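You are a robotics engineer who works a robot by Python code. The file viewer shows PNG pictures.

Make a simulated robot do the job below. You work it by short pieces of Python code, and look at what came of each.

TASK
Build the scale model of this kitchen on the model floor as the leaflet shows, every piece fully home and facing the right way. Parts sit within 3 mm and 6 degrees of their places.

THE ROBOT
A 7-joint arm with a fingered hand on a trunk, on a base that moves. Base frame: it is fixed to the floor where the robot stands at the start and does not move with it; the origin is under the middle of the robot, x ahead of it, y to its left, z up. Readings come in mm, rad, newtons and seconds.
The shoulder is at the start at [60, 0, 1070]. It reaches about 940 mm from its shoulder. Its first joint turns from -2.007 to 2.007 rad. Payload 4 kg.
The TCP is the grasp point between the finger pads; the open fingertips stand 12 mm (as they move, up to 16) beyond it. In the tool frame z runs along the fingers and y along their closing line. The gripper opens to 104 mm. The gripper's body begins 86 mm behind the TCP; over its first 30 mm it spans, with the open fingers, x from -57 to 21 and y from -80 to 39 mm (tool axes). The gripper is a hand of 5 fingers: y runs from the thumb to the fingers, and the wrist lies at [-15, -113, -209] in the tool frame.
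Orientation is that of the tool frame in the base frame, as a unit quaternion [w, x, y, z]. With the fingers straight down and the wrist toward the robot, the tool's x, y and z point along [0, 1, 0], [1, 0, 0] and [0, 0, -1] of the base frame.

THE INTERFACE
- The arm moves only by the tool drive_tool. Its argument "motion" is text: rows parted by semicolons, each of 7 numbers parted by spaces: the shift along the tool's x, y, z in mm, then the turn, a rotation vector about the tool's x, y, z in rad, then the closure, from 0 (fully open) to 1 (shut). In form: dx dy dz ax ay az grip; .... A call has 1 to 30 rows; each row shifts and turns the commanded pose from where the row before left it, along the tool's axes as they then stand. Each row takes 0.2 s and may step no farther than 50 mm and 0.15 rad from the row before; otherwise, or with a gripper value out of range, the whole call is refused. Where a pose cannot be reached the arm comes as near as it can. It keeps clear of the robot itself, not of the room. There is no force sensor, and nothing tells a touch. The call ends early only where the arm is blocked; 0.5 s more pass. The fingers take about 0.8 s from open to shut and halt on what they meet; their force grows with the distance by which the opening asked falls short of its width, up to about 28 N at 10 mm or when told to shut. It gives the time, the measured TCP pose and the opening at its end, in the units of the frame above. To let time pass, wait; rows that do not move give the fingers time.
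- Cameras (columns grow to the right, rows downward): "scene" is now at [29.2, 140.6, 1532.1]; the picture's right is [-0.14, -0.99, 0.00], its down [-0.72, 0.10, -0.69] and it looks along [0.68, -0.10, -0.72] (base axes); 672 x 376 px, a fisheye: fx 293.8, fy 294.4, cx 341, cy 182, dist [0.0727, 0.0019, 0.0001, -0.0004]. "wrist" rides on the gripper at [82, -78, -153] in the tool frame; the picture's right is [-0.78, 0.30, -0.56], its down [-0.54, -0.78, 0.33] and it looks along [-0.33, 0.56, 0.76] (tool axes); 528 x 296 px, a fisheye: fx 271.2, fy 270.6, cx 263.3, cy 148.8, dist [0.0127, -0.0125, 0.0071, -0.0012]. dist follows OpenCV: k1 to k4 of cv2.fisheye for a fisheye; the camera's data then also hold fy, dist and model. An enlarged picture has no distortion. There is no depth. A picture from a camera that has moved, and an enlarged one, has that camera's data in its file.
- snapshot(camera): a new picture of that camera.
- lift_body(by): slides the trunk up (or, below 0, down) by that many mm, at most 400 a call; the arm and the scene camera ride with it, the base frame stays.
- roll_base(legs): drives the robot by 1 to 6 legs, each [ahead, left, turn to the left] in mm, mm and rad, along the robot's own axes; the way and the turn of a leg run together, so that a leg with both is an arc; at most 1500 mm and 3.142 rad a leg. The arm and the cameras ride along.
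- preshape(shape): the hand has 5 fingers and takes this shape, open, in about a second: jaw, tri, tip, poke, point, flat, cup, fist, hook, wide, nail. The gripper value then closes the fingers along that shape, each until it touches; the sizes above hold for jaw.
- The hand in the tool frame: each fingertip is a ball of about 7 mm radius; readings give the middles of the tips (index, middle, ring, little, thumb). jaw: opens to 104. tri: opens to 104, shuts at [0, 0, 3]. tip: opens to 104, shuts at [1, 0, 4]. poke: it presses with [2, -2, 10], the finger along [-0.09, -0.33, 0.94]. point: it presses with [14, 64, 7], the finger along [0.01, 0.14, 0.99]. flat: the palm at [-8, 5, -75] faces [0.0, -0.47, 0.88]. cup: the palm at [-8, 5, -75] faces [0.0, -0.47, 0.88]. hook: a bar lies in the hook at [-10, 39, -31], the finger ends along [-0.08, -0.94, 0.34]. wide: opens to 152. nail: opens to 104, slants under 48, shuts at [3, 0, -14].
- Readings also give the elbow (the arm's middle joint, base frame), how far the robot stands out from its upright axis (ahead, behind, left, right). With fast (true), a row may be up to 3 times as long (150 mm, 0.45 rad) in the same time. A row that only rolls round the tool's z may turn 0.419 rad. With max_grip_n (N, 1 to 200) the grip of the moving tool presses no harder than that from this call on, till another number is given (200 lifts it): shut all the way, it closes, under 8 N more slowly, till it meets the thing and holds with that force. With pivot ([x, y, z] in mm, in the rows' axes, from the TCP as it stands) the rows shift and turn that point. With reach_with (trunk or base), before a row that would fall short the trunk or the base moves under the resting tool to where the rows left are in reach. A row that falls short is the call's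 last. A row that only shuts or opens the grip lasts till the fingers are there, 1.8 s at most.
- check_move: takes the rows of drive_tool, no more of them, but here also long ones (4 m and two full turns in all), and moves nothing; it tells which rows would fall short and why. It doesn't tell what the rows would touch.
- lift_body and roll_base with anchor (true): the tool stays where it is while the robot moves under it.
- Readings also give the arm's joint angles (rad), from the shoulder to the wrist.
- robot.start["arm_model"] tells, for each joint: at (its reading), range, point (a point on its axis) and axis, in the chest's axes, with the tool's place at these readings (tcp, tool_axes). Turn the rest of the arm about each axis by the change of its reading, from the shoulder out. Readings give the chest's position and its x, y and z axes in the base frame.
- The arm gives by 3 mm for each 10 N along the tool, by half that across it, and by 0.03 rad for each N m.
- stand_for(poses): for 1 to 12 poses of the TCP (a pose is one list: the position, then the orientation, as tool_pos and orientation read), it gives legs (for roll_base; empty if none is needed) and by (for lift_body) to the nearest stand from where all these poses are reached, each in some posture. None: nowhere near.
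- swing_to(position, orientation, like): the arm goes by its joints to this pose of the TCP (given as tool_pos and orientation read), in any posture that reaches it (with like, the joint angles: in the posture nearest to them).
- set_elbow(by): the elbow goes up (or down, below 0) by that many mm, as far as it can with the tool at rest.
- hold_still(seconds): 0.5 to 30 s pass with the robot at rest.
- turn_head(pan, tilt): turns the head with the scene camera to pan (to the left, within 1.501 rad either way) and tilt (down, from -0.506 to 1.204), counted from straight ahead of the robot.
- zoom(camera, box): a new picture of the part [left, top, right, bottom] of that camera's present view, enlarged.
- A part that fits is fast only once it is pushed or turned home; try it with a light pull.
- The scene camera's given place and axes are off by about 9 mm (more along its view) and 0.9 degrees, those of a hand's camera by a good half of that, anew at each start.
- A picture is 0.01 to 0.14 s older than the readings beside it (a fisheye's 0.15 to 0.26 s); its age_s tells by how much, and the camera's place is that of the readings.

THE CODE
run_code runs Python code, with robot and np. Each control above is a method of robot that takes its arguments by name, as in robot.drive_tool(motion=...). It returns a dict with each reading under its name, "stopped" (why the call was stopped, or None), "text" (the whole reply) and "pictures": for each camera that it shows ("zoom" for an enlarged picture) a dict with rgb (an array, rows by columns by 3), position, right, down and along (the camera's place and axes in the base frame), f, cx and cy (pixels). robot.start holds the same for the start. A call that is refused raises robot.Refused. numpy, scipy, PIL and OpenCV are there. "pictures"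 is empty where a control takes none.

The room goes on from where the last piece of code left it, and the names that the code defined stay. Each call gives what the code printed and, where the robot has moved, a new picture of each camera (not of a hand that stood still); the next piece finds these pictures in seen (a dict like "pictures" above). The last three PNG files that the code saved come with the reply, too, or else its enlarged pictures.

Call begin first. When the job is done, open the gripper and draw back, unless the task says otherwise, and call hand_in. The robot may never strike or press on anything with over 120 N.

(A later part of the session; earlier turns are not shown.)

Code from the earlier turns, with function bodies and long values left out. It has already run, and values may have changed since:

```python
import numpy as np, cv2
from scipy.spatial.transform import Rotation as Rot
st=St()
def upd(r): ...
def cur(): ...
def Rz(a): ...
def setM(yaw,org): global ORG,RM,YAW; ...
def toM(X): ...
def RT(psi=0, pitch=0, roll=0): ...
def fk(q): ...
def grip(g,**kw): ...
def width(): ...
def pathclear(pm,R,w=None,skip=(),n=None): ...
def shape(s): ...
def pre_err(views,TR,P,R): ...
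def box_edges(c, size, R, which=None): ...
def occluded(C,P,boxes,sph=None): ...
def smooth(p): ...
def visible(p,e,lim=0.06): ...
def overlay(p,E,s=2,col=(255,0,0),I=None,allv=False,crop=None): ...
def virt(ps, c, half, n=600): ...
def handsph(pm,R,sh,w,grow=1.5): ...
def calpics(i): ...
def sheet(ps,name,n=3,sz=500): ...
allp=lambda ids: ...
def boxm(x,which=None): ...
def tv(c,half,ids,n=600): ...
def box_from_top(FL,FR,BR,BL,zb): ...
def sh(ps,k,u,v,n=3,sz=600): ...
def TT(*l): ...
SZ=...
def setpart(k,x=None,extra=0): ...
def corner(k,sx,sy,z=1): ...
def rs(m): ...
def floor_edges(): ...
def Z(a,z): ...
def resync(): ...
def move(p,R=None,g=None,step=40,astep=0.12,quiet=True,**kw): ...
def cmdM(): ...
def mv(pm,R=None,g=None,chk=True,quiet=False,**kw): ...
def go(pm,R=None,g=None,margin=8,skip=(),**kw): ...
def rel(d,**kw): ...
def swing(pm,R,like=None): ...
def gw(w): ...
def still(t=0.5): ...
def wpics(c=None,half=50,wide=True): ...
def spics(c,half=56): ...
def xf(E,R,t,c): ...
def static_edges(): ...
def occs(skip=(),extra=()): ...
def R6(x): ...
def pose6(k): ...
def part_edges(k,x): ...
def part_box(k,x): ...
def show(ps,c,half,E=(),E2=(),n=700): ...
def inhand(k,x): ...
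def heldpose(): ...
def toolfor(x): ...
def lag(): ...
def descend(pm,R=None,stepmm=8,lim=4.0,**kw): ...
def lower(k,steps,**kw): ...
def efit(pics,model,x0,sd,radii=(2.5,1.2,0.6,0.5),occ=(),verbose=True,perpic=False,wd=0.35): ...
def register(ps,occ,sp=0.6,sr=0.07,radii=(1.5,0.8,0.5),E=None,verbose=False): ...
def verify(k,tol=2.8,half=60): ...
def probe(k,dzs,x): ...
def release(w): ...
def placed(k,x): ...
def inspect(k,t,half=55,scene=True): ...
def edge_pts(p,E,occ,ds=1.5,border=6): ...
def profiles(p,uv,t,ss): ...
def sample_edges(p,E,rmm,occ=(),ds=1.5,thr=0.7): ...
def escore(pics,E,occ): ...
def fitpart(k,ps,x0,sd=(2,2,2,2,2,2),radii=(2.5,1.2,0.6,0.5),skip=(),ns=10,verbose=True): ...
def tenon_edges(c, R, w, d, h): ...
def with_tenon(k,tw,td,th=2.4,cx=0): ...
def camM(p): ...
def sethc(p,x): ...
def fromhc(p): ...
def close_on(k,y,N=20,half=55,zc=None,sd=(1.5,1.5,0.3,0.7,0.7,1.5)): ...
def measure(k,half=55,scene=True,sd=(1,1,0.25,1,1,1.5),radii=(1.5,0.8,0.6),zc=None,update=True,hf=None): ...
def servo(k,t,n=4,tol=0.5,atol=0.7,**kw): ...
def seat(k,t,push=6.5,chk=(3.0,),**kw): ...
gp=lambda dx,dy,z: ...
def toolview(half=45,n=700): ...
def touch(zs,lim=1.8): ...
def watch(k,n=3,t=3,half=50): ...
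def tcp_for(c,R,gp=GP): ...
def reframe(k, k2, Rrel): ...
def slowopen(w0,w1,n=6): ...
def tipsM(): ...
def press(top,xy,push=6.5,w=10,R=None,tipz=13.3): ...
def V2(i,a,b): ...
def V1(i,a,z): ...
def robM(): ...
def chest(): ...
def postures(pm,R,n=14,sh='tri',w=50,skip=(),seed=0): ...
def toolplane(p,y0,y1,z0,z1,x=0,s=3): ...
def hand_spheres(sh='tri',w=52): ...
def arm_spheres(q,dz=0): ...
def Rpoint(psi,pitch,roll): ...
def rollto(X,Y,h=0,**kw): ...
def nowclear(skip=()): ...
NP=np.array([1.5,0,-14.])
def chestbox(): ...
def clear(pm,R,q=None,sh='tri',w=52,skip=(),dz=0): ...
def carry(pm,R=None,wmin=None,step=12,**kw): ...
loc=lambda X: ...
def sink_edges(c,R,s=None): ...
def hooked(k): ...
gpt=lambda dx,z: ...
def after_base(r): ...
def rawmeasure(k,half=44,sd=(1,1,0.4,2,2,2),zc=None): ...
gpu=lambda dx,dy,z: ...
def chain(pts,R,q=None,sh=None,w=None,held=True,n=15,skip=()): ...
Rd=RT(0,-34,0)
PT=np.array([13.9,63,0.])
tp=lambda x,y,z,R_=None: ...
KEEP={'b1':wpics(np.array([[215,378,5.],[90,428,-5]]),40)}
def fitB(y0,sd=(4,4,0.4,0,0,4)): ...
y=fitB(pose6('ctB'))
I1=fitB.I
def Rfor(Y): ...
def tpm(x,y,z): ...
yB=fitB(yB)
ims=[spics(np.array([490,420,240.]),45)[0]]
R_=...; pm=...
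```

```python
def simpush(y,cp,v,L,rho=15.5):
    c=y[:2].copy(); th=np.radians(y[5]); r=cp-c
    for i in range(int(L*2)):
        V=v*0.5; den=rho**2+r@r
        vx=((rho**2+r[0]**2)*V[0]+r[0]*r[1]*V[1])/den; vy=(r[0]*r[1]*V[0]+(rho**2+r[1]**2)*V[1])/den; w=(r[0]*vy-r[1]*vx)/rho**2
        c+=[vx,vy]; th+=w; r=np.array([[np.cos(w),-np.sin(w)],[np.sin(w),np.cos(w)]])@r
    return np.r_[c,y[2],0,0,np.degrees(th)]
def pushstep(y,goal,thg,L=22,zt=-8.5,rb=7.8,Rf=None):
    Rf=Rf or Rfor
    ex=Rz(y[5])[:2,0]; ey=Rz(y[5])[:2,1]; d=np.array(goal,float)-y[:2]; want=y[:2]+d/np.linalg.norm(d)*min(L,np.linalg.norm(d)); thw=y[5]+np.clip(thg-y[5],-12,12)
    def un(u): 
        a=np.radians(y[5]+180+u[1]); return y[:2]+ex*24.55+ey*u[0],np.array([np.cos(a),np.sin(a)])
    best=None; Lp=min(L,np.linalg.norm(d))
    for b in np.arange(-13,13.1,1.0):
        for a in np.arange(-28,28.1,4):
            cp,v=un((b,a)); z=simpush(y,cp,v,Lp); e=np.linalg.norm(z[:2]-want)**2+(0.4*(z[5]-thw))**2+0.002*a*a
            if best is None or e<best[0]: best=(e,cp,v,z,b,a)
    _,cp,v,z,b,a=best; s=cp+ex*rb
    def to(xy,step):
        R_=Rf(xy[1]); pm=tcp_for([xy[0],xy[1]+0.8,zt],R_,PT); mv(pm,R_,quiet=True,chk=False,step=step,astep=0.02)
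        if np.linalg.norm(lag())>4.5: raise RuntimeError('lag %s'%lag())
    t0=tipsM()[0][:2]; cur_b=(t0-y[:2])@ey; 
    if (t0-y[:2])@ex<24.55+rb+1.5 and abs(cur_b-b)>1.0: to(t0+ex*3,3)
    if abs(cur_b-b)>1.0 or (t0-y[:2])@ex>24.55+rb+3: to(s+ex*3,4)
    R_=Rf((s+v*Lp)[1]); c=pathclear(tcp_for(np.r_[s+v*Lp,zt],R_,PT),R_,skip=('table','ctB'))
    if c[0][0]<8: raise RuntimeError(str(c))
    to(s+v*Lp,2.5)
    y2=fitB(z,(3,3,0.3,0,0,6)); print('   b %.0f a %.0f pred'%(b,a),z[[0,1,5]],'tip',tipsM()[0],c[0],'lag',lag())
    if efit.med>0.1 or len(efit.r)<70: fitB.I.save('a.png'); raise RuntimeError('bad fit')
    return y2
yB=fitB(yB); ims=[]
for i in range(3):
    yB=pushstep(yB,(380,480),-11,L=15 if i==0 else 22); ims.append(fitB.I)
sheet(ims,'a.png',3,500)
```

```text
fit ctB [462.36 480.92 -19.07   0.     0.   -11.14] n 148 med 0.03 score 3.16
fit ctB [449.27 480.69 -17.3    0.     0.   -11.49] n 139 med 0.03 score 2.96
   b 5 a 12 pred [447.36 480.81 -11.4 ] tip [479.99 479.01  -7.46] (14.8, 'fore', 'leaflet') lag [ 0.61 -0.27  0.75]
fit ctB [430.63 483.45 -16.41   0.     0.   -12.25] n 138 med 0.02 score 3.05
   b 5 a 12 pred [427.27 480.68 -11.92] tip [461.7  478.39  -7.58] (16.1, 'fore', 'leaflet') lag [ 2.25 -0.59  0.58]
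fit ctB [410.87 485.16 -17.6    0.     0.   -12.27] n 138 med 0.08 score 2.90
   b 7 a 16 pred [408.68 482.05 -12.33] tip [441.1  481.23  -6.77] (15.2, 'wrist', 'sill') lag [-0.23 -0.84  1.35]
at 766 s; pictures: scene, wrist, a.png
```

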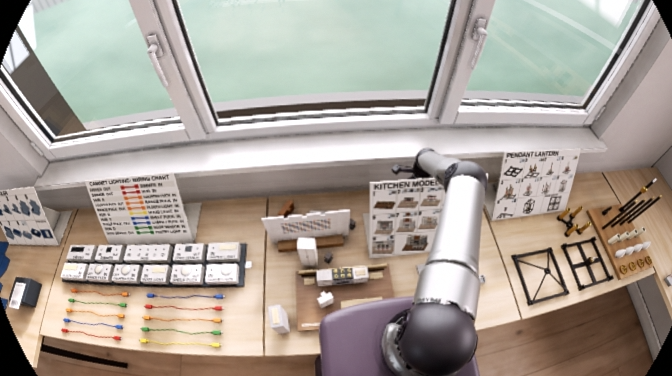

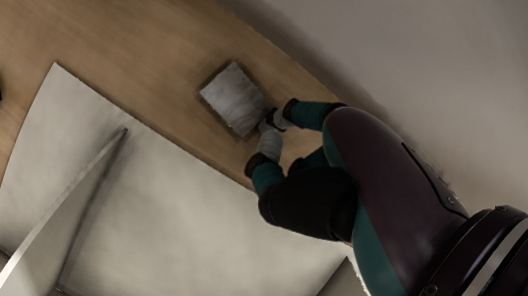

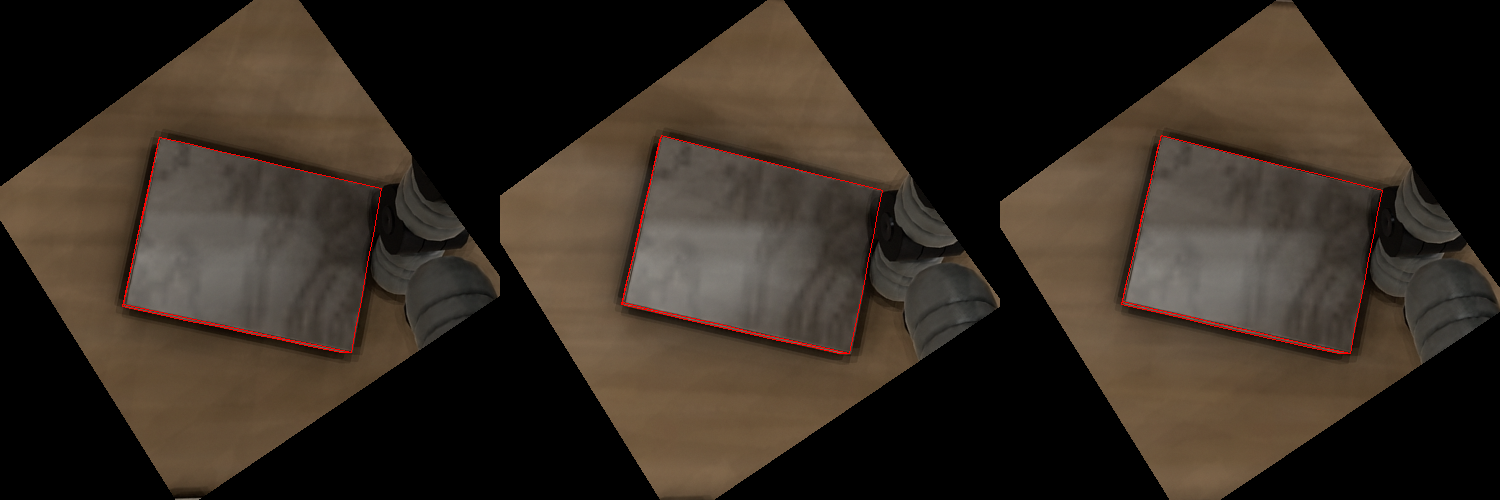

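```python
ims=[]
for i in range(7):
    yB=pushstep(yB,(yB[0]-70,474),2,L=22,rb=6.8); ims.append(fitB.I)
sheet(ims[-3:],'a.png',3,500)
res=[]
for X_ in (160,180,200,220):
  for Y_ in (440,450,460,470,480):
    b=[]
    for psi in (-20,-30,-40,-50,-60,-70):
      for ro in (-12,-6,0,6,12):
        R_=RT(psi,0,ro); pm=tcp_for([X_,Y_,-15],R_,NP); c=[x for x in clear(pm,R_,None,'nail',46,skip=('table','ctB'))][0]; b.append((c[0],psi,ro,c[1:]))
    b.sort(reverse=True); print(X_,Y_,b[0],[x for x in b if x[2]==0][0])
```

```text
fit ctB [390.44 485.82 -17.54   0.     0.    -6.62] n 140 med 0.06 score 3.08
   b 9 a 8 pred [389.96 482.27  -2.09] tip [421.99 487.33  -8.15] (13.6, 'wrist', 'sill') lag [ 1.14 -1.43  0.28]
fit ctB [368.47 484.71 -16.48   0.     0.    -2.83] n 132 med 0.08 score 3.24
   b 7 a 8 pred [369.11 482.33   0.2 ] tip [400.66 488.76  -7.65] (13.7, 'wrist', 'sill') lag [0.89 0.27 0.73]
fit ctB [346.65 482.74 -16.15   0.     0.     0.48] n 129 med 0.05 score 3.16
   b 5 a 4 pred [347.06 481.47   3.71] tip [377.98 486.2   -6.55] (13.0, 'wrist', 'sill') lag [ 0.58 -1.49  1.65]
fit ctB [324.26 481.72 -16.3    0.     0.     0.93] n 133 med 0.02 score 3.34
   b 3 a 4 pred [324.89 479.9    3.1 ] tip [357.   482.81  -6.02] (14.8, 'wrist', 'sill') lag [ 1.48 -1.68  1.89]
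fit ctB [303.46 478.52 -16.76   0.     0.     1.04] n 124 med 0.03 score 3.14
   b 2 a 4 pred [302.36 479.58   1.51] tip [332.98 482.22  -6.81] (15.3, 'wrist', 'sill') lag [-0.27 -0.21  1.32]
fit ctB [282.01 477.93 -17.08   0.     0.     2.09] n 129 med 0.03 score 3.13
   b 1 a 0 pred [281.53 477.24   3.11] tip [312.69 479.64  -5.18] (16.6, 'wrist', 'sill') lag [0.42 0.02 3.12]
fit ctB [259.67 475.84 -17.28   0.     0.     2.01] n 127 med 0.04 score 3.22
   b 0 a 0 pred [260.03 477.12   2.09] tip [291.84 478.16  -7.68] (16.0, 'wrist', 'sill') lag [ 1.   -0.23  0.35]
160 440 (-7.1, -50, -6, ('thumb', 'top')) (-11.9, -60, 0, ('thumb', 'top'))
160 450 (-4.0, -40, -12, ('thumb', 'top')) (-11.3, -50, 0, ('wrist', 'wall'))
160 460 (-3.0, -30, -12, ('wrist', 'wall')) (-8.9, -50, 0, ('thumb', 'top'))
160 470 (1.0, -70, 0, ('thumb', 'top')) (1.0, -70, 0, ('thumb', 'top'))
160 480 (10.5, -70, 6, ('thumb', 'top')) (3.8, -60, 0, ('thumb', 'top'))
180 440 (7.8, -50, -12, ('wrist', 'wall')) (1.1, -70, 0, ('curl', 'stoolB'))
180 450 (9.7, -50, -12, ('thumb', 'top')) (1.7, -70, 0, ('thumb', 'top'))
180 460 (10.5, -40, -12, ('wrist', 'wall')) (5.0, -60, 0, ('thumb', 'top'))
180 470 (12.4, -40, -12, ('thumb', 'top')) (6.1, -50, 0, ('wrist', 'wall'))
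180 480 (15.2, -30, -12, ('wrist', 'wall')) (10.5, -50, 0, ('thumb', 'top'))
200 440 (7.2, -50, -12, ('wrist', 'wall')) (-4.1, -70, 0, ('curl', 'stoolB'))
200 450 (16.8, -50, -12, ('wrist', 'wall')) (5.5, -70, 0, ('curl', 'stoolB'))
200 460 (26.5, -50, -12, ('wrist', 'wall')) (15.1, -70, 0, ('curl', 'stoolB'))
200 470 (27.2, -50, -12, ('cam', 'roomwall')) (19.5, -60, 0, ('wrist', 'wall'))
200 480 (27.9, -50, -6, ('cam', 'roomwall')) (19.2, -60, 0, ('cam', 'roomwall'))
220 440 (14.1, -60, -12, ('curl', 'stoolB')) (4.4, -70, 0, ('curl', 'stoolB'))
220 450 (21.1, -60, -12, ('curl', 'stoolB')) (11.5, -70, 0, ('curl', 'stoolB'))
220 460 (25.9, -50, -12, ('wrist', 'wall')) (19.1, -70, 0, ('curl', 'stoolB'))
220 470 (27.2, -50, -12, ('cam', 'roomwall')) (18.9, -60, 0, ('wrist', 'wall'))
220 480 (27.9, -50, -6, ('cam', 'roomwall')) (19.2, -60, 0, ('cam', 'roomwall'))
at 789 s; pictures: scene, wrist, a.png
```

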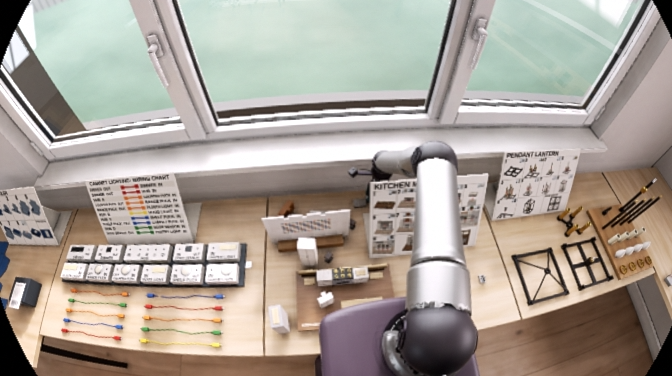

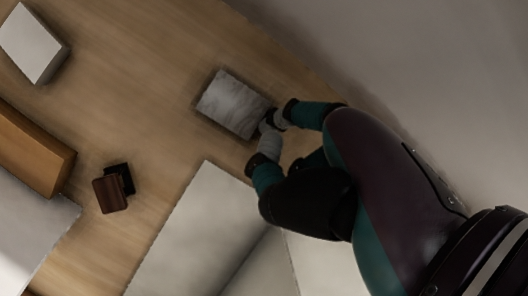

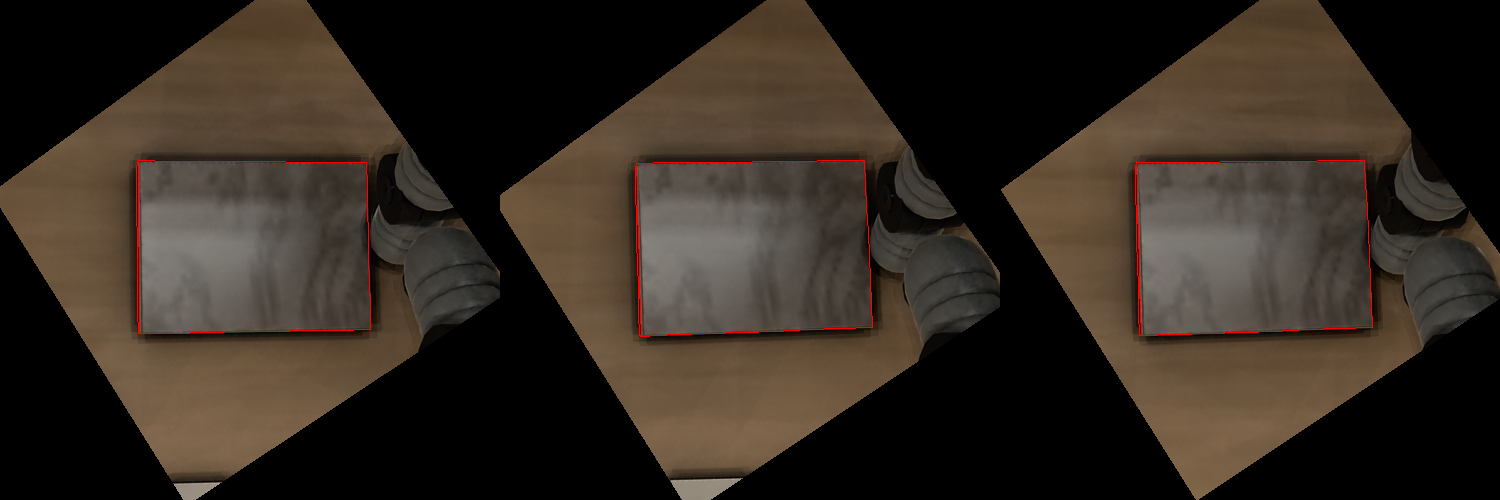

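```python
def pushface(y,face,b,L,a=0,zt=-8.5,rb=6.8,R_=None,first=False):
    # face: outward normal angle (deg) in the plate frame: 0 right, 90 back
    n=Rz(y[5]+face)[:2,0]; tg=Rz(y[5]+face)[:2,1]; h=24.55 if face%180==0 else 18
    cp=y[:2]+n*h+tg*b; s=cp+n*rb; v=-Rz(y[5]+face+a)[:2,0]; z=simpush(y,cp,v,L)
    def to(xy,step,zz=zt):
        Rr=R_ if R_ is not None else Rfor(xy[1]); pm=tcp_for([xy[0],xy[1]+0.8,zz],Rr,PT); c=pathclear(pm,Rr,skip=('table','ctB'))
        if c[0][0]<8: raise RuntimeError(str(c))
        mv(pm,Rr,quiet=True,chk=False,step=step,astep=0.03)
        if np.linalg.norm(lag())>5: raise RuntimeError('lag %s'%lag())
    t0=tipsM()[0][:2]
    if first:
        d=t0-y[:2]; to(t0+d/np.linalg.norm(d)*4,4); to(t0+d/np.linalg.norm(d)*4,8,8); to(s+n*5,12,8); to(s+n*5,4)
    else: to(t0+n*3,3); to(s+n*3,4)
    to(s+v*L,2.5); y2=fitB(z,(3,3,0.3,0,0,8)); print('   pred',z[[0,1,5]],nowclear(('table','ctB'))[0])
    if efit.med>0.1 or len(efit.r)<60: fitB.I.save('a.png'); raise RuntimeError('bad fit')
    return y2
ims=[]
yB=pushstep(yB,(200,466),8,L=20,rb=6.8); ims.append(fitB.I)
for i in range(2):
    yB=pushface(yB,0,-13,11,a=10); ims.append(fitB.I)
sheet(ims,'a.png',3,500)
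```

```text
fit ctB [239.47 475.96 -18.08   0.     0.     4.11] n 130 med 0.04 score 3.11
   b 3 a 0 pred [240.15 472.86   7.41] tip [270.92 479.17  -6.98] (16.3, 'wrist', 'sill') lag [ 0.53 -0.05  1.23]
fit ctB [229.83 476.99 -18.08   0.     0.    -1.81] n 84 med 0.10 score 1.59
   pred [231.62 478.28  -7.75] (19.0, 'wrist', 'sill')
Traceback (most recent call last):
  File "code141", line 21, in <module>
    yB=pushface(yB,0,-13,11,a=10); ims.append(fitB.I)
  File "code141", line 16, in pushface
    if efit.med>0.1 or len(efit.r)<60: fitB.I.save('a.png'); raise RuntimeError('bad fit')
                                                             ^^^^^^^^^^^^^^^^^^^^^^^^^^^^^
RuntimeError: bad fit
at 796 s; pictures: scene, wrist, a.png
```

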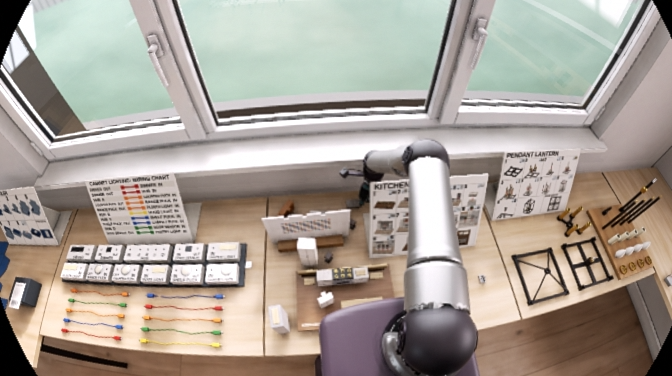

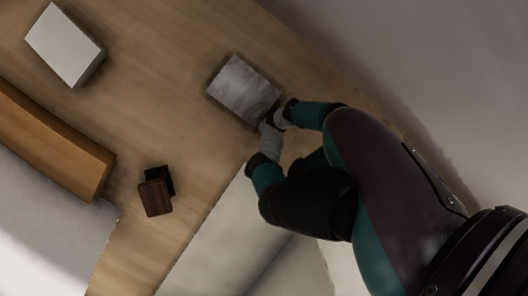

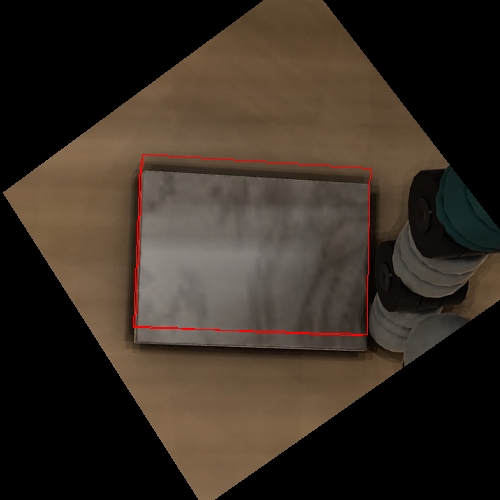

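```python
def coarse(k,ps,y0,dxy=6,da=12,sxy=1.5,sa=3,top=4):
    occ=occs(skip=(k,)); rng=np.random.default_rng(1); out=[]
    for i in range(40):
        xi=y0+np.r_[rng.uniform(-dxy,dxy,2),0,0,0,rng.uniform(-da,da)]*(i>0)
        x=efit(ps,lambda x:part_edges(k,x),xi,[6,6,0,0,0,10],radii=(3,1.5,0.7),occ=occ,verbose=False); s,n=escore(ps,part_edges(k,x),occ); out.append((s,x))
        if i>=8 and sum(o_[0]>0.97*max(q_[0] for q_ in out) for o_ in out)>=4: break
    return max(out,key=lambda a:a[0])[1]
def fitB(y0,sd=None):
    y0=y0.copy(); y0[2]=-17.6; ps=wpics(y0[:3]+[0,0,9],50,wide=False); y=fitpart('ctB',ps,coarse('ctB',ps,y0),(1,1,0.4,0,0,1),(1,0.6),ns=2); fitB.I=show(ps,y[:3],55,part_edges('ctB',y),n=500); return y
yB=fitB(np.array([229.6,473.6,-17.6,0,0,-2])); ims=[fitB.I]
for i in range(2):
    yB=pushface(yB,0,-14.5,14,a=5); ims.append(fitB.I)
sheet(ims,'a.png',3,500)
```

```text
fit ctB [229.48 473.61 -17.61   0.     0.    -1.98] n 130 med 0.02 score 3.16
fit ctB [219.06 478.62 -17.95   0.     0.   -13.89] n 143 med 0.05 score 2.91
   pred [220.1  478.44 -16.54] (22.5, 'wrist', 'sill')
fit ctB [209.74 483.09 -18.53   0.     0.   -23.8 ] n 134 med 0.06 score 2.62
   pred [210.89 485.29 -28.45] (20.5, 'wrist', 'sill')
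at 803 s; pictures: scene, wrist, a.png
```

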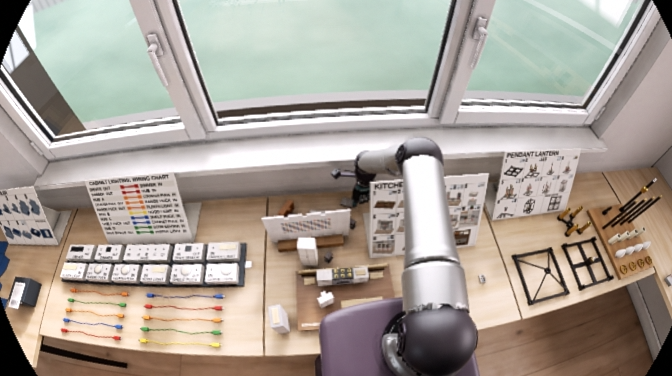

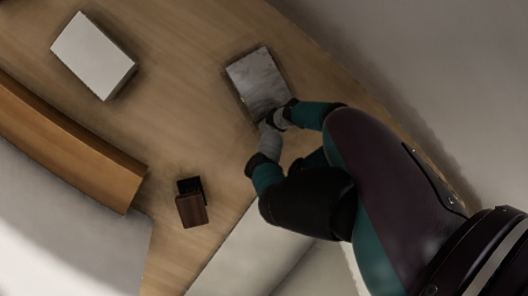

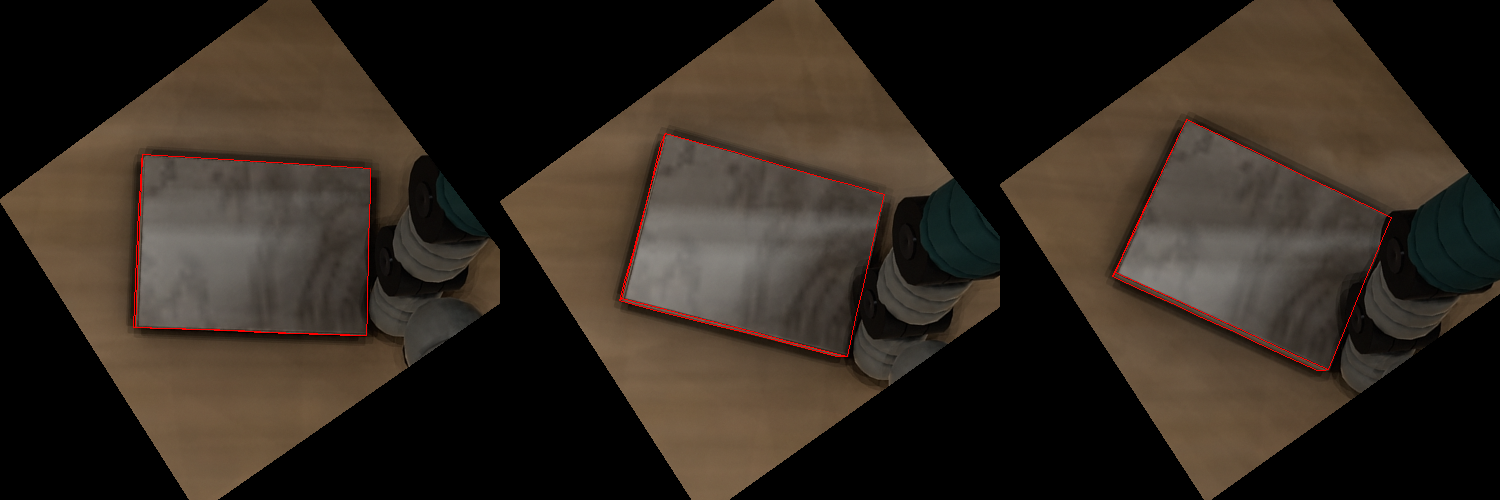

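```python
ims=[]
yB=pushface(yB,90,-20,12,a=0,first=True); ims.append(fitB.I)
if yB[5]>-48: yB=pushface(yB,90,-20,min(14,(yB[5]+55)/1.3),a=0); ims.append(fitB.I)
sheet(ims,'a.png',3,500)
```

```text
fit ctB [205.02 474.93 -17.43   0.     0.   -34.27] n 138 med 0.04 score 3.16
   pred [203.53 479.34 -39.52] (15.1, 'wrist', 'sill')
fit ctB [198.16 470.57 -18.07   0.     0.   -48.01] n 137 med 0.04 score 3.15
   pred [197.33 472.07 -52.88] (17.6, 'wrist', 'sill')
at 813 s; pictures: scene, wrist, a.png
```

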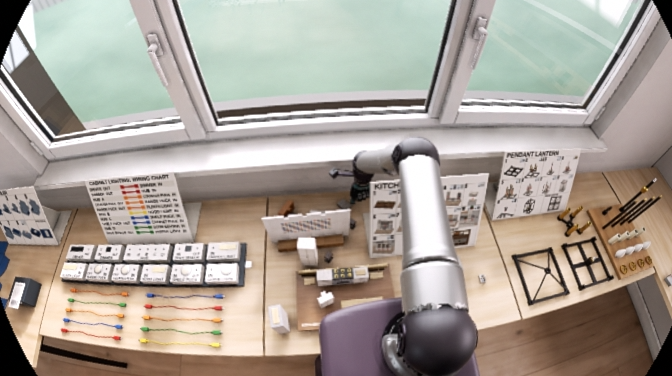

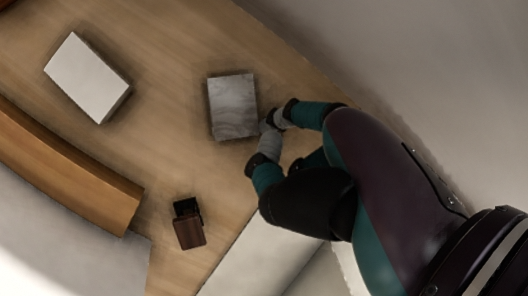

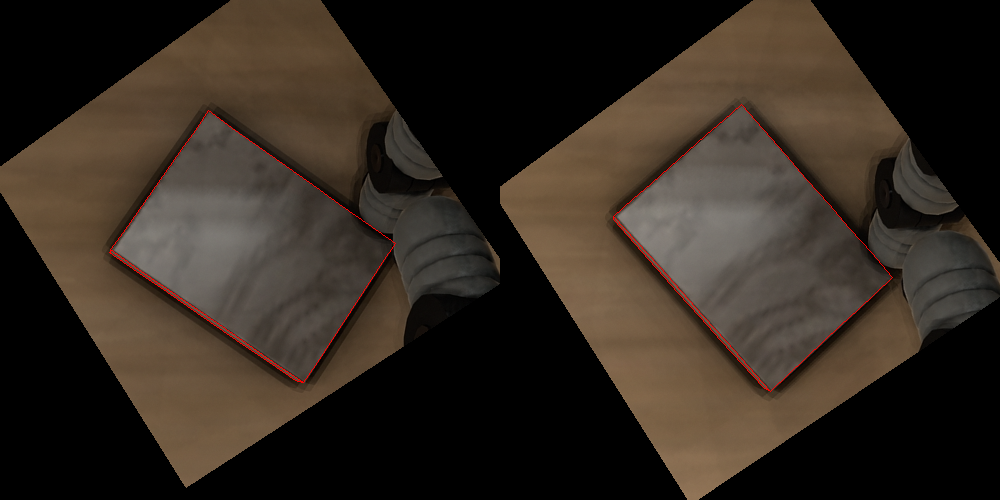

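```python
setpart('ctB',np.r_[yB[:2],-18,yB[5],SZ['ctB']])
t0=tipsM()[0]; mv(tp(t0[0]+4,t0[1]+3,-6,st.cmd[1]),quiet=True,chk=False,step=3); rel([0,0,25],quiet=True,step=10)
KEEP['b2']=wpics(np.array([[215,378,5.],[90,428,-5]]),40)
for p in (tp(195,445,40),tp(190,438,150)):
    go(p,Rd,margin=10,quiet=True,step=25); print(nowclear())
KEEP['b3']=wpics(np.array([[215,378,5.],[90,428,-5],[-33,454,5]]),30)
go(tp(190,430,270),Rd,margin=10,quiet=True)
Rn=RT(yB[5],0,-6); pn=tcp_for([yB[0],yB[1],-18+10-14+0],Rn,NP); print(pn, tcp_for([0,0,0],Rn,NP))
shape('nail'); grip(gw(46)); still(); print(width(),st.r['fingertips'])
chain([cmdM(),[180,400,280],[180,402,200],[184,425,70],[195,460,20],[pn[0],pn[1],5],[pn[0],pn[1],-22]],[Rd]+[Rn]*6,held=False,skip=('table',));
```

```text
[(15.2, 'wrist', 'leaflet'), (34.5, 'palm', 'leaflet'), (41.8, 'fing', 'ctB')]
[(21.5, 'curl', 'leaflet'), (38.6, 'palm', 'leaflet'), (45.0, 'palm', 'sill')]
[200.13 468.37 -35.77] [  1.98  -2.2  -13.77]
43.9 [[1.2, 30.1, -14.1], [-8.6, -4.7, -47.1], [-25.2, -7.4, -54.3], [-35.8, -8.0, -62.6], [0.0, -29.7, -13.0]]
[180. 400. 280.] e 0.000 [(75.2, 'fing', 'leaflet'), (79.0, 'curl', 'leaflet'), (100.1, 'fing', 'sill')] held None q [-0.6   0.87 -0.31  1.63 -0.7   0.66  1.78]
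[180. 402. 200.] e 0.000 [(37.2, 'curl', 'leaflet'), (41.5, 'palm', 'leaflet'), (51.2, 'thumb', 'wall')] held None q [-0.62  1.07 -0.34  1.57 -0.72  0.55  1.9 ]
[184. 425.  70.] e 0.000 [(27.4, 'palm', 'wall'), (27.8, 'thumb', 'wall'), (28.6, 'wrist', 'wall')] held None q [-0.58  1.43 -0.34  1.29 -0.71  0.5   1.98]
[195. 460.  20.] e 0.000 [(3.9, 'cam', 'sill'), (26.4, 'wrist', 'wall'), (28.1, 'palm', 'wall')] held None q [-0.48  1.6  -0.3   1.03 -0.7   0.56  1.91]
[200.13 468.37   5.  ] e 0.000 [(2.9, 'cam', 'sill'), (21.6, 'fing', 'ctB'), (22.5, 'thumb', 'ctB')] held None q [-0.45  1.65 -0.3   0.95 -0.7   0.57  1.89]
[200.13 468.37 -22.  ] e 0.000 [(3.4, 'fing', 'ctB'), (3.5, 'thumb', 'ctB'), (11.0, 'curl', 'ctB')] held None q [-0.44  1.73 -0.29  0.85 -0.69  0.59  1.89]
at 822 s; pictures: scene, wrist, 1961_zoom.png, 1962_zoom.png, 1963_zoom.png
```

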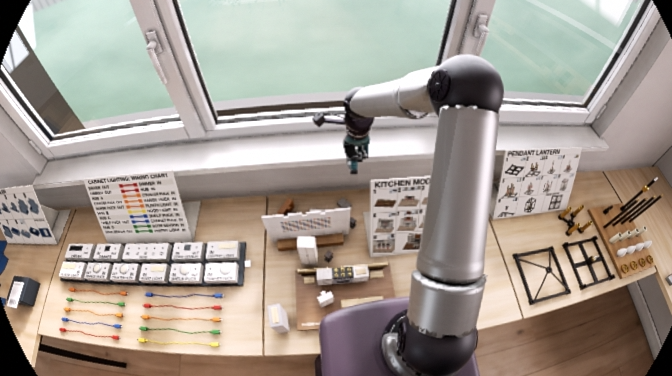

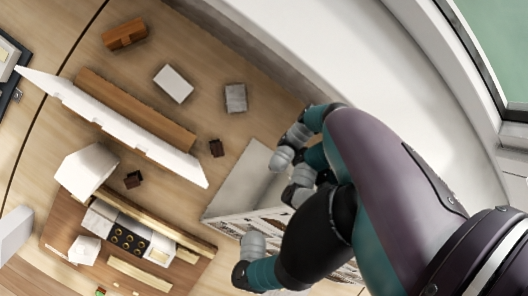

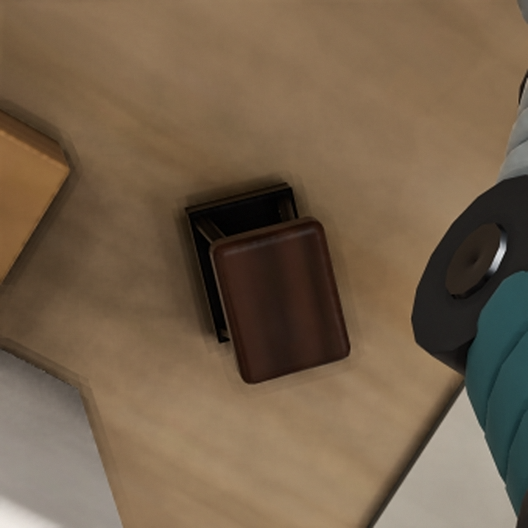

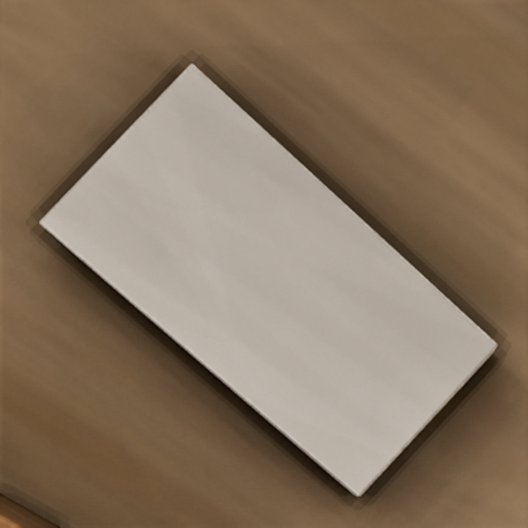

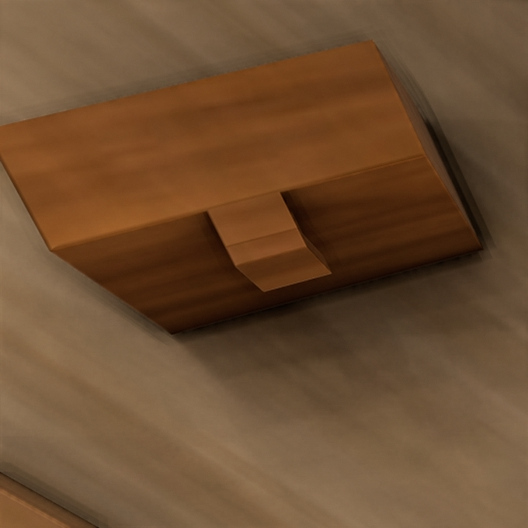

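```python
WP=[[180,400,280],[180,402,200],[184,425,70],[190,440,22],[195,455,0],[pn[0],pn[1],-8]]
chain([cmdM()]+WP,[Rd]+[Rn]*6,held=False,skip=('table',));
for p in WP: go(p,Rn,margin=9,quiet=True,step=20,skip=('table',)); print(lag(),nowclear(('table',))[:2])
y=verify('ctB',tol=4); verify.I.save('a.png'); print(tipsM()[[0,4]],tipsM()[[0,4]].mean(0),width())
```

```text
[180. 400. 280.] e 0.000 [(75.2, 'fing', 'leaflet'), (79.0, 'curl', 'leaflet'), (100.1, 'fing', 'sill')] held None q [-0.6   0.87 -0.31  1.63 -0.7   0.66  1.78]
[180. 402. 200.] e 0.000 [(37.2, 'curl', 'leaflet'), (41.5, 'palm', 'leaflet'), (51.2, 'thumb', 'wall')] held None q [-0.62  1.07 -0.34  1.57 -0.72  0.55  1.9 ]
[184. 425.  70.] e 0.000 [(27.4, 'palm', 'wall'), (27.8, 'thumb', 'wall'), (28.6, 'wrist', 'wall')] held None q [-0.58  1.43 -0.34  1.29 -0.71  0.5   1.98]
[190. 440.  22.] e 0.000 [(17.1, 'wrist', 'wall'), (23.3, 'cam', 'sill'), (24.3, 'palm', 'wall')] held None q [-0.53  1.58 -0.33  1.12 -0.7   0.52  1.97]
[195. 455.   0.] e 0.000 [(14.4, 'fing', 'ctB'), (17.6, 'cam', 'sill'), (19.6, 'wrist', 'wall')] held None q [-0.48  1.65 -0.31  0.99 -0.7   0.55  1.93]
[200.13 468.37  -8.  ] e 0.000 [(10.2, 'fing', 'ctB'), (11.0, 'thumb', 'ctB'), (15.0, 'cam', 'sill')] held None q [-0.44  1.69 -0.29  0.9  -0.69  0.58  1.89]
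[ 0.92 -0.18  2.13] [(75.8, 'fing', 'leaflet'), (84.7, 'curl', 'leaflet')]
[-0.15  0.48  1.63] [(38.2, 'curl', 'leaflet'), (42.9, 'palm', 'leaflet')]
[ 2.02 -0.05  1.53] [(28.3, 'palm', 'wall'), (29.7, 'wrist', 'wall')]
[-0.82 -0.58  1.93] [(17.1, 'wrist', 'wall'), (23.9, 'cam', 'sill')]
[-0.79 -0.26  2.43] [(16.5, 'cam', 'sill'), (16.9, 'fing', 'ctB')]
[-0.68 -1.46  1.23] [(10.3, 'fing', 'ctB'), (12.9, 'thumb', 'ctB')]
fit ctB [198.39 470.83 -18.08   0.     0.   -49.24] n 140 med 0.05 score 2.10
[[220.19 489.32   7.14]
 [176.66 448.29   6.15]] [198.42 468.81   6.64] 43.9
at 832 s; pictures: scene, wrist, a.png
```

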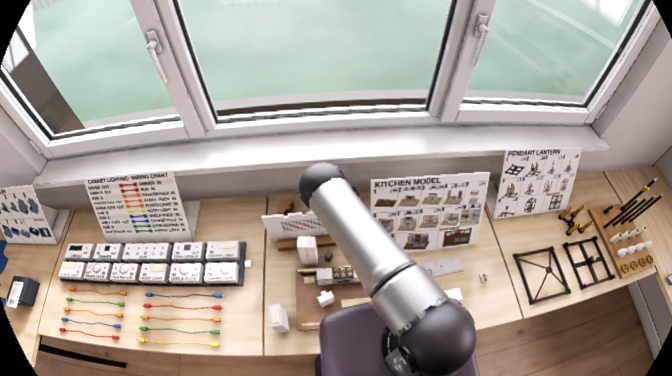

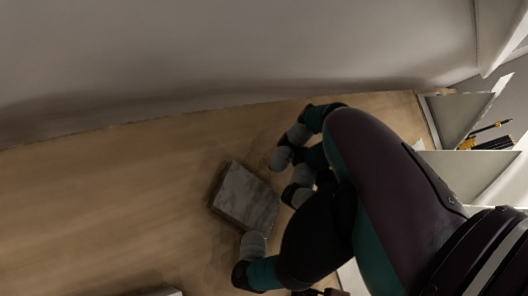

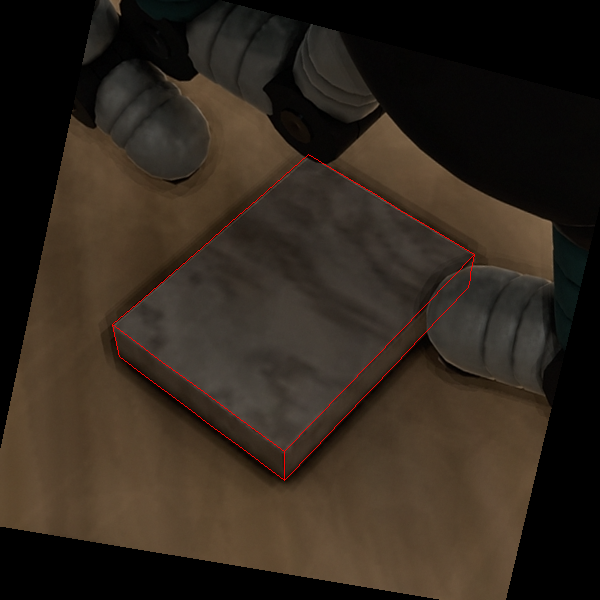

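```python
Rn=RT(-49.8,0,-6); mv([200.0,469.6,-14],Rn,quiet=True,chk=False,step=3); print(lag(),tipsM()[[0,4]].mean(0))
touch([-18,-20,-21.5,-23,-24.2,-25.2],lim=1.6); print(tipsM()[[0,4]],tipsM()[[0,4]].mean(0))
```

```text
[ 1.01 -0.3   1.63] [199.8  470.97   1.04]
z -18.0 lag 2.4 | 
[[222.17 489.99  -1.71]
 [177.27 450.47  -2.63]] [199.72 470.23  -2.17]
at 833 s; pictures: scene, wrist
```

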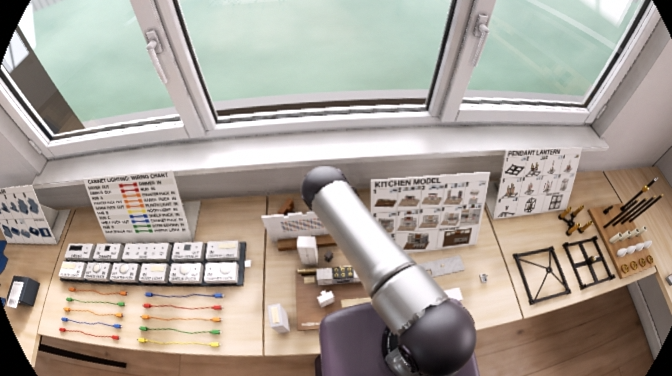

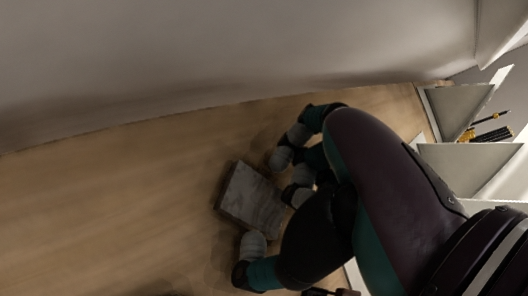

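```python
def stall(zs,maxlag=5):
    for z in zs:
        mv(np.r_[cmdM()[:2],z],quiet=True,chk=False,step=2); print('z %.1f meas %.1f'%(z,toM(cur()[0])[2]),end=' | ')
        if lag()[2]>maxlag: break
    print()
rel([-0.8,0.2,0],quiet=True,chk=False)
stall([-20,-22,-23.5,-25,-26],maxlag=3.6); print(tipsM()[[0,4]],tipsM()[[0,4]].mean(0))
ps=wpics(np.array([198.4,470.8,-13]),45,wide=False); show(ps,np.array([198.4,470.8,-13]),45,part_edges('ctB',y)).save('a.png')
```

```text
z -20.0 meas -19.0 | z -22.0 meas -21.2 | z -23.5 meas -22.7 | z -25.0 meas -22.3 | z -26.0 meas -22.5 | 
[[220.14 490.22  -8.5 ]
 [173.61 450.93  -8.69]] [196.88 470.57  -8.59]
at 837 s; pictures: scene, wrist, a.png
```

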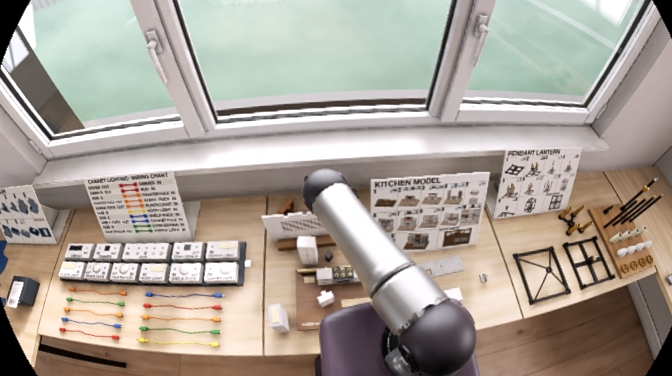

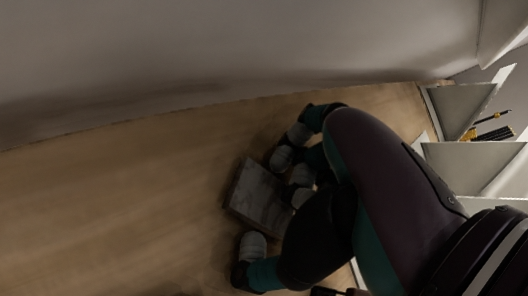

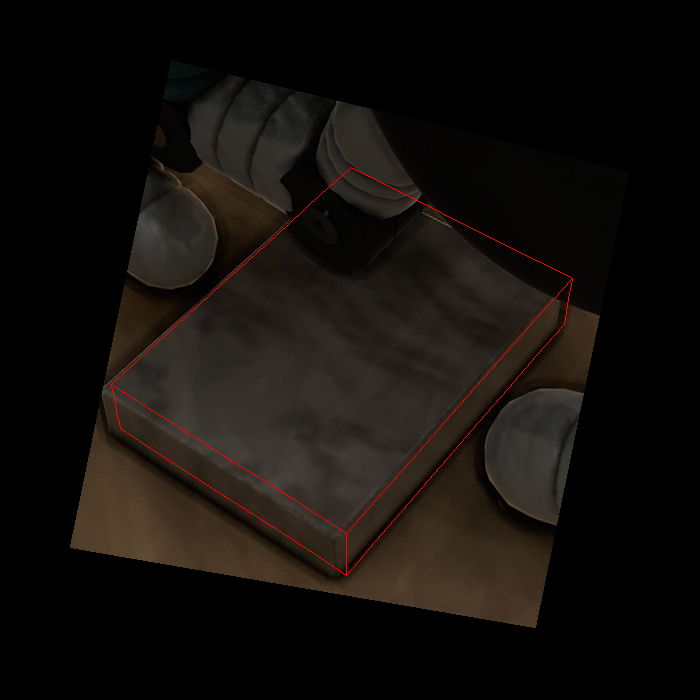

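```python
mv(np.r_[cmdM()[:2],-25],quiet=True,chk=False,step=2)
y[:2]=[197.6,471.2]; x=close_on('ctB',y,N=5,half=48); I1=close_on.I; l0=lag(); inhand('ctB',x-np.r_[l0,0,0,0]); print(l0)
rel([0,0,13],step=4,quiet=True,chk=False); print(width(),lag())
x=watch('ctB',n=2,t=1.5); print(heldpose()); sheet([I1,watch.I],'a.png',2,600)
```

```text
w 31.8 [[2.1, 23.3, -14.0], [-9.4, -2.8, -55.0], [-24.0, -7.1, -63.1], [-36.3, -7.3, -68.7], [0.9, -23.6, -14.6]]
fit ctB [197.8  471.92 -17.95  -0.38  -0.89 -48.72] n 95 med 0.05 score 1.97
[-0.11 -0.72  2.43]
31.9 [-0.26 -1.3   0.63]
fit ctB [197.36 472.43  -5.66  -1.1   -1.4  -48.47] n 96 med 0.02 score 2.26
  w 31.9 [[2.1, 23.3, -14.0], [-8.4, -1.4, -56.8], [0.9, -23.6, -14.6]]
fit ctB [197.06 472.77  -5.58  -0.97  -1.07 -49.64] n 98 med 0.02 score 2.24
  w 31.9 [[2.1, 23.3, -14.0], [-8.4, -1.4, -56.8], [2.5, -23.5, -15.0]]
[197.92 472.65  -7.38  -0.38  -0.89 -48.72]
at 844 s; pictures: scene, wrist, a.png
```

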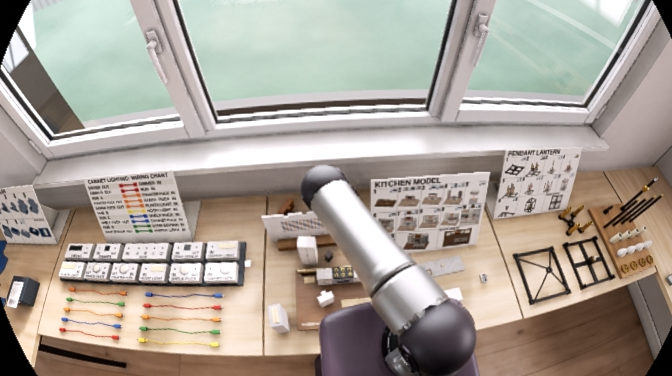

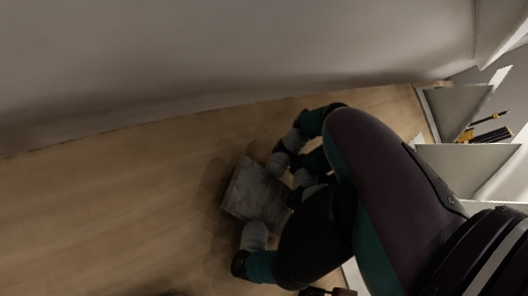

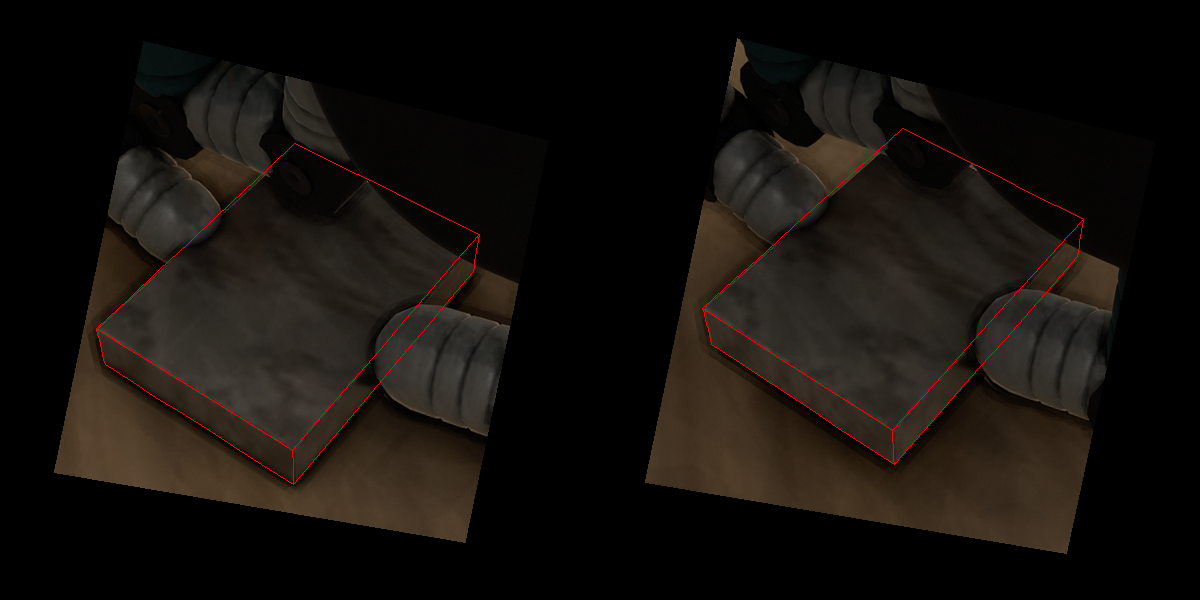

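```python
inhand('ctB',x-np.r_[lag(),0,0,0]); tB=np.array([220.2,164.1,52.2,0,0,0.])
pm,Rt_=toolfor(tB+[0.5,0,30,0,0,0]); print(pm)
WP2=[[195,455,0],[190,440,22],[184,425,70],[180,402,200],[175,260,200],[210,190,150],pm]; RS2=[Rn]*5+[Rt_]*2
chain([cmdM()]+WP2,[Rn]+RS2,skip=('table',));
for p,R_ in zip(WP2,RS2): carry(p,R_,margin=9,quiet=True,step=12,skip=('table',)); print(lag(),width(),nowclear(('table',))[:1])
still(); x=measure('ctB',half=48,scene=False,sd=(1,1,1,2,2,2))
```

```text
[225.01 162.94  76.41]
[195. 455.   0.] e 0.000 [(14.3, 'cam', 'sill'), (24.5, 'wrist', 'wall'), (27.1, 'fore', 'wall')] held (37.3, 'stoolB') q [-0.48  1.65 -0.3   0.98 -0.69  0.58  1.94]
[190. 440.  22.] e 0.000 [(14.8, 'cam', 'sill'), (18.8, 'wrist', 'wall'), (31.1, 'fore', 'wall')] held (29.5, 'stoolB') q [-0.52  1.57 -0.32  1.11 -0.69  0.54  1.98]
[184. 425.  70.] e 0.000 [(20.0, 'wrist', 'wall'), (22.8, 'cam', 'sill'), (25.1, 'palm', 'wall')] held (32.2, 'stoolB') q [-0.57  1.43 -0.33  1.28 -0.7   0.52  1.99]
[180. 402. 200.] e 0.000 [(28.6, 'palm', 'leaflet'), (31.9, 'curl', 'leaflet'), (32.6, 'thumb', 'wall')] held (37.8, 'wall') q [-0.61  1.07 -0.33  1.56 -0.71  0.58  1.9 ]
[175. 260. 200.] e 0.000 [(37.9, 'curl', 'leaflet'), (41.0, 'fing', 'wall'), (42.0, 'thumb', 'wall')] held (40.4, 'wall') q [-0.95  0.98 -0.47  2.   -0.76  0.39  2.23]
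[210. 190. 150.] e 0.000 [(-20.1, 'fore', 'chest'), (50.4, 'wrist', 'chest'), (66.5, 'fing', 'wall')] held (62.7, 'wall') q [-1.59  1.83 -0.89  2.37 -0.27 -0.94  1.89]
[225.01 162.94  76.41] e 0.000 [(-38.3, 'fore', 'chest'), (25.7, 'fing', 'door'), (26.3, 'thumb', 'door')] held (21.1, 'hob') q [-1.68  1.99 -0.66  2.26  0.01 -0.89  1.86]
[ 0.   -1.19  2.43] 31.9 [(13.6, 'cam', 'sill')]
[ 0.06 -1.95 -0.37] 31.9 [(16.9, 'wrist', 'wall')]
[ 0.85 -1.4   2.03] 31.9 [(28.3, 'palm', 'wall')]
[ 1.3  -2.28  1.43] 31.3 [(36.8, 'curl', 'leaflet')]
[ 0.03 -1.57  2.73] 31.3 [(69.3, 'fing', 'wall')]
Traceback (most recent call last):
  File "code149", line 6, in <module>
    for p,R_ in zip(WP2,RS2): carry(p,R_,margin=9,quiet=True,step=12,skip=('table',)); print(lag(),width(),nowclear(('table',))[:1])
                              ~~~~~^^^^^^^^^^^^^^^^^^^^^^^^^^^^^^^^^^^^^^^^^^^^^^^^^^
  File "code92", line 10, in carry
    w0=width(); r=go(pm,R,step=step,astep=0.05,**kw)
                  ~~^^^^^^^^^^^^^^^^^^^^^^^^^^^^^^^^
RuntimeError: too close: [(-19.7, 'fore', 'chest'), (50.4, 'wrist', 'chest'), (69.3, 'fing', 'wall'), (90.0, 'fing', 'leaflet')]
at 853 s; pictures: scene, wrist
```

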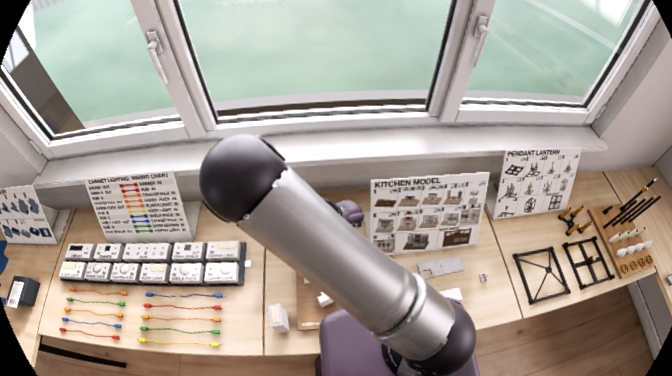

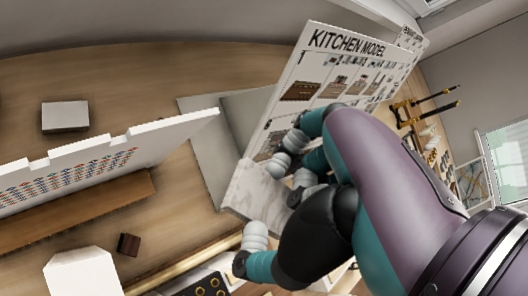

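```python
print(np.array(st.r['joint angles']),toM(st.r['elbow']))
upd(robot.set_elbow(by=60)); print(np.array(st.r['joint angles']),toM(st.r['elbow']),lag(),width())
chain([cmdM(),[210,190,150],pm],[Rn,Rt_,Rt_],skip=('table',));
for a in postures(pm,Rt_,n=20,sh='nail')[:6]: print(a)
```

```text
[-0.96  0.98 -0.48  2.01 -0.74  0.38  2.21] [ 30.06  49.76 725.63]
[-0.79  0.92 -0.29  2.01 -1.04  0.5   2.44] [ 70.99  81.05 745.53] [ 0.66 -2.36  1.43] 31.4
[210. 190. 150.] e 0.000 [(50.4, 'wrist', 'chest'), (51.9, 'fore', 'chest'), (66.6, 'fing', 'wall')] held (62.7, 'wall') q [-0.13  1.12  0.14  2.37 -2.8   1.04  2.99]
[225.01 162.94  76.41] e 0.027 [(25.6, 'fing', 'door'), (26.2, 'thumb', 'door'), (32.8, 'fing', 'hob')] held (21.1, 'hob') q [-0.09  1.43  0.14  2.25 -2.85  1.22  2.99]
(35.8, ('upper', 'chest'), array([-0.43,  1.43, -0.1 ,  2.26,  0.26, -1.14,  0.23]), array([123., 200., 582.]))
(35.8, ('upper', 'chest'), array([-0.12,  1.43,  0.1 ,  2.26,  0.24, -1.22, -0.09]), array([225., 229., 582.]))
(35.8, ('upper', 'chest'), array([-0.42,  1.43, -0.09,  2.26,  0.26, -1.14,  0.23]), array([124., 201., 583.]))
(35.8, ('upper', 'chest'), array([ 0.26,  1.51,  0.32,  2.26,  0.18, -1.3 , -0.48]), array([356., 223., 555.]))
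(35.8, ('upper', 'chest'), array([-0.84,  1.52, -0.34,  2.26,  0.25, -1.03,  0.69]), array([  7., 118., 551.]))
(35.8, ('upper', 'chest'), array([-0.15,  1.43,  0.07,  2.26,  0.25, -1.21, -0.05]), array([213., 227., 583.]))
at 854 s; pictures: scene, wrist
```

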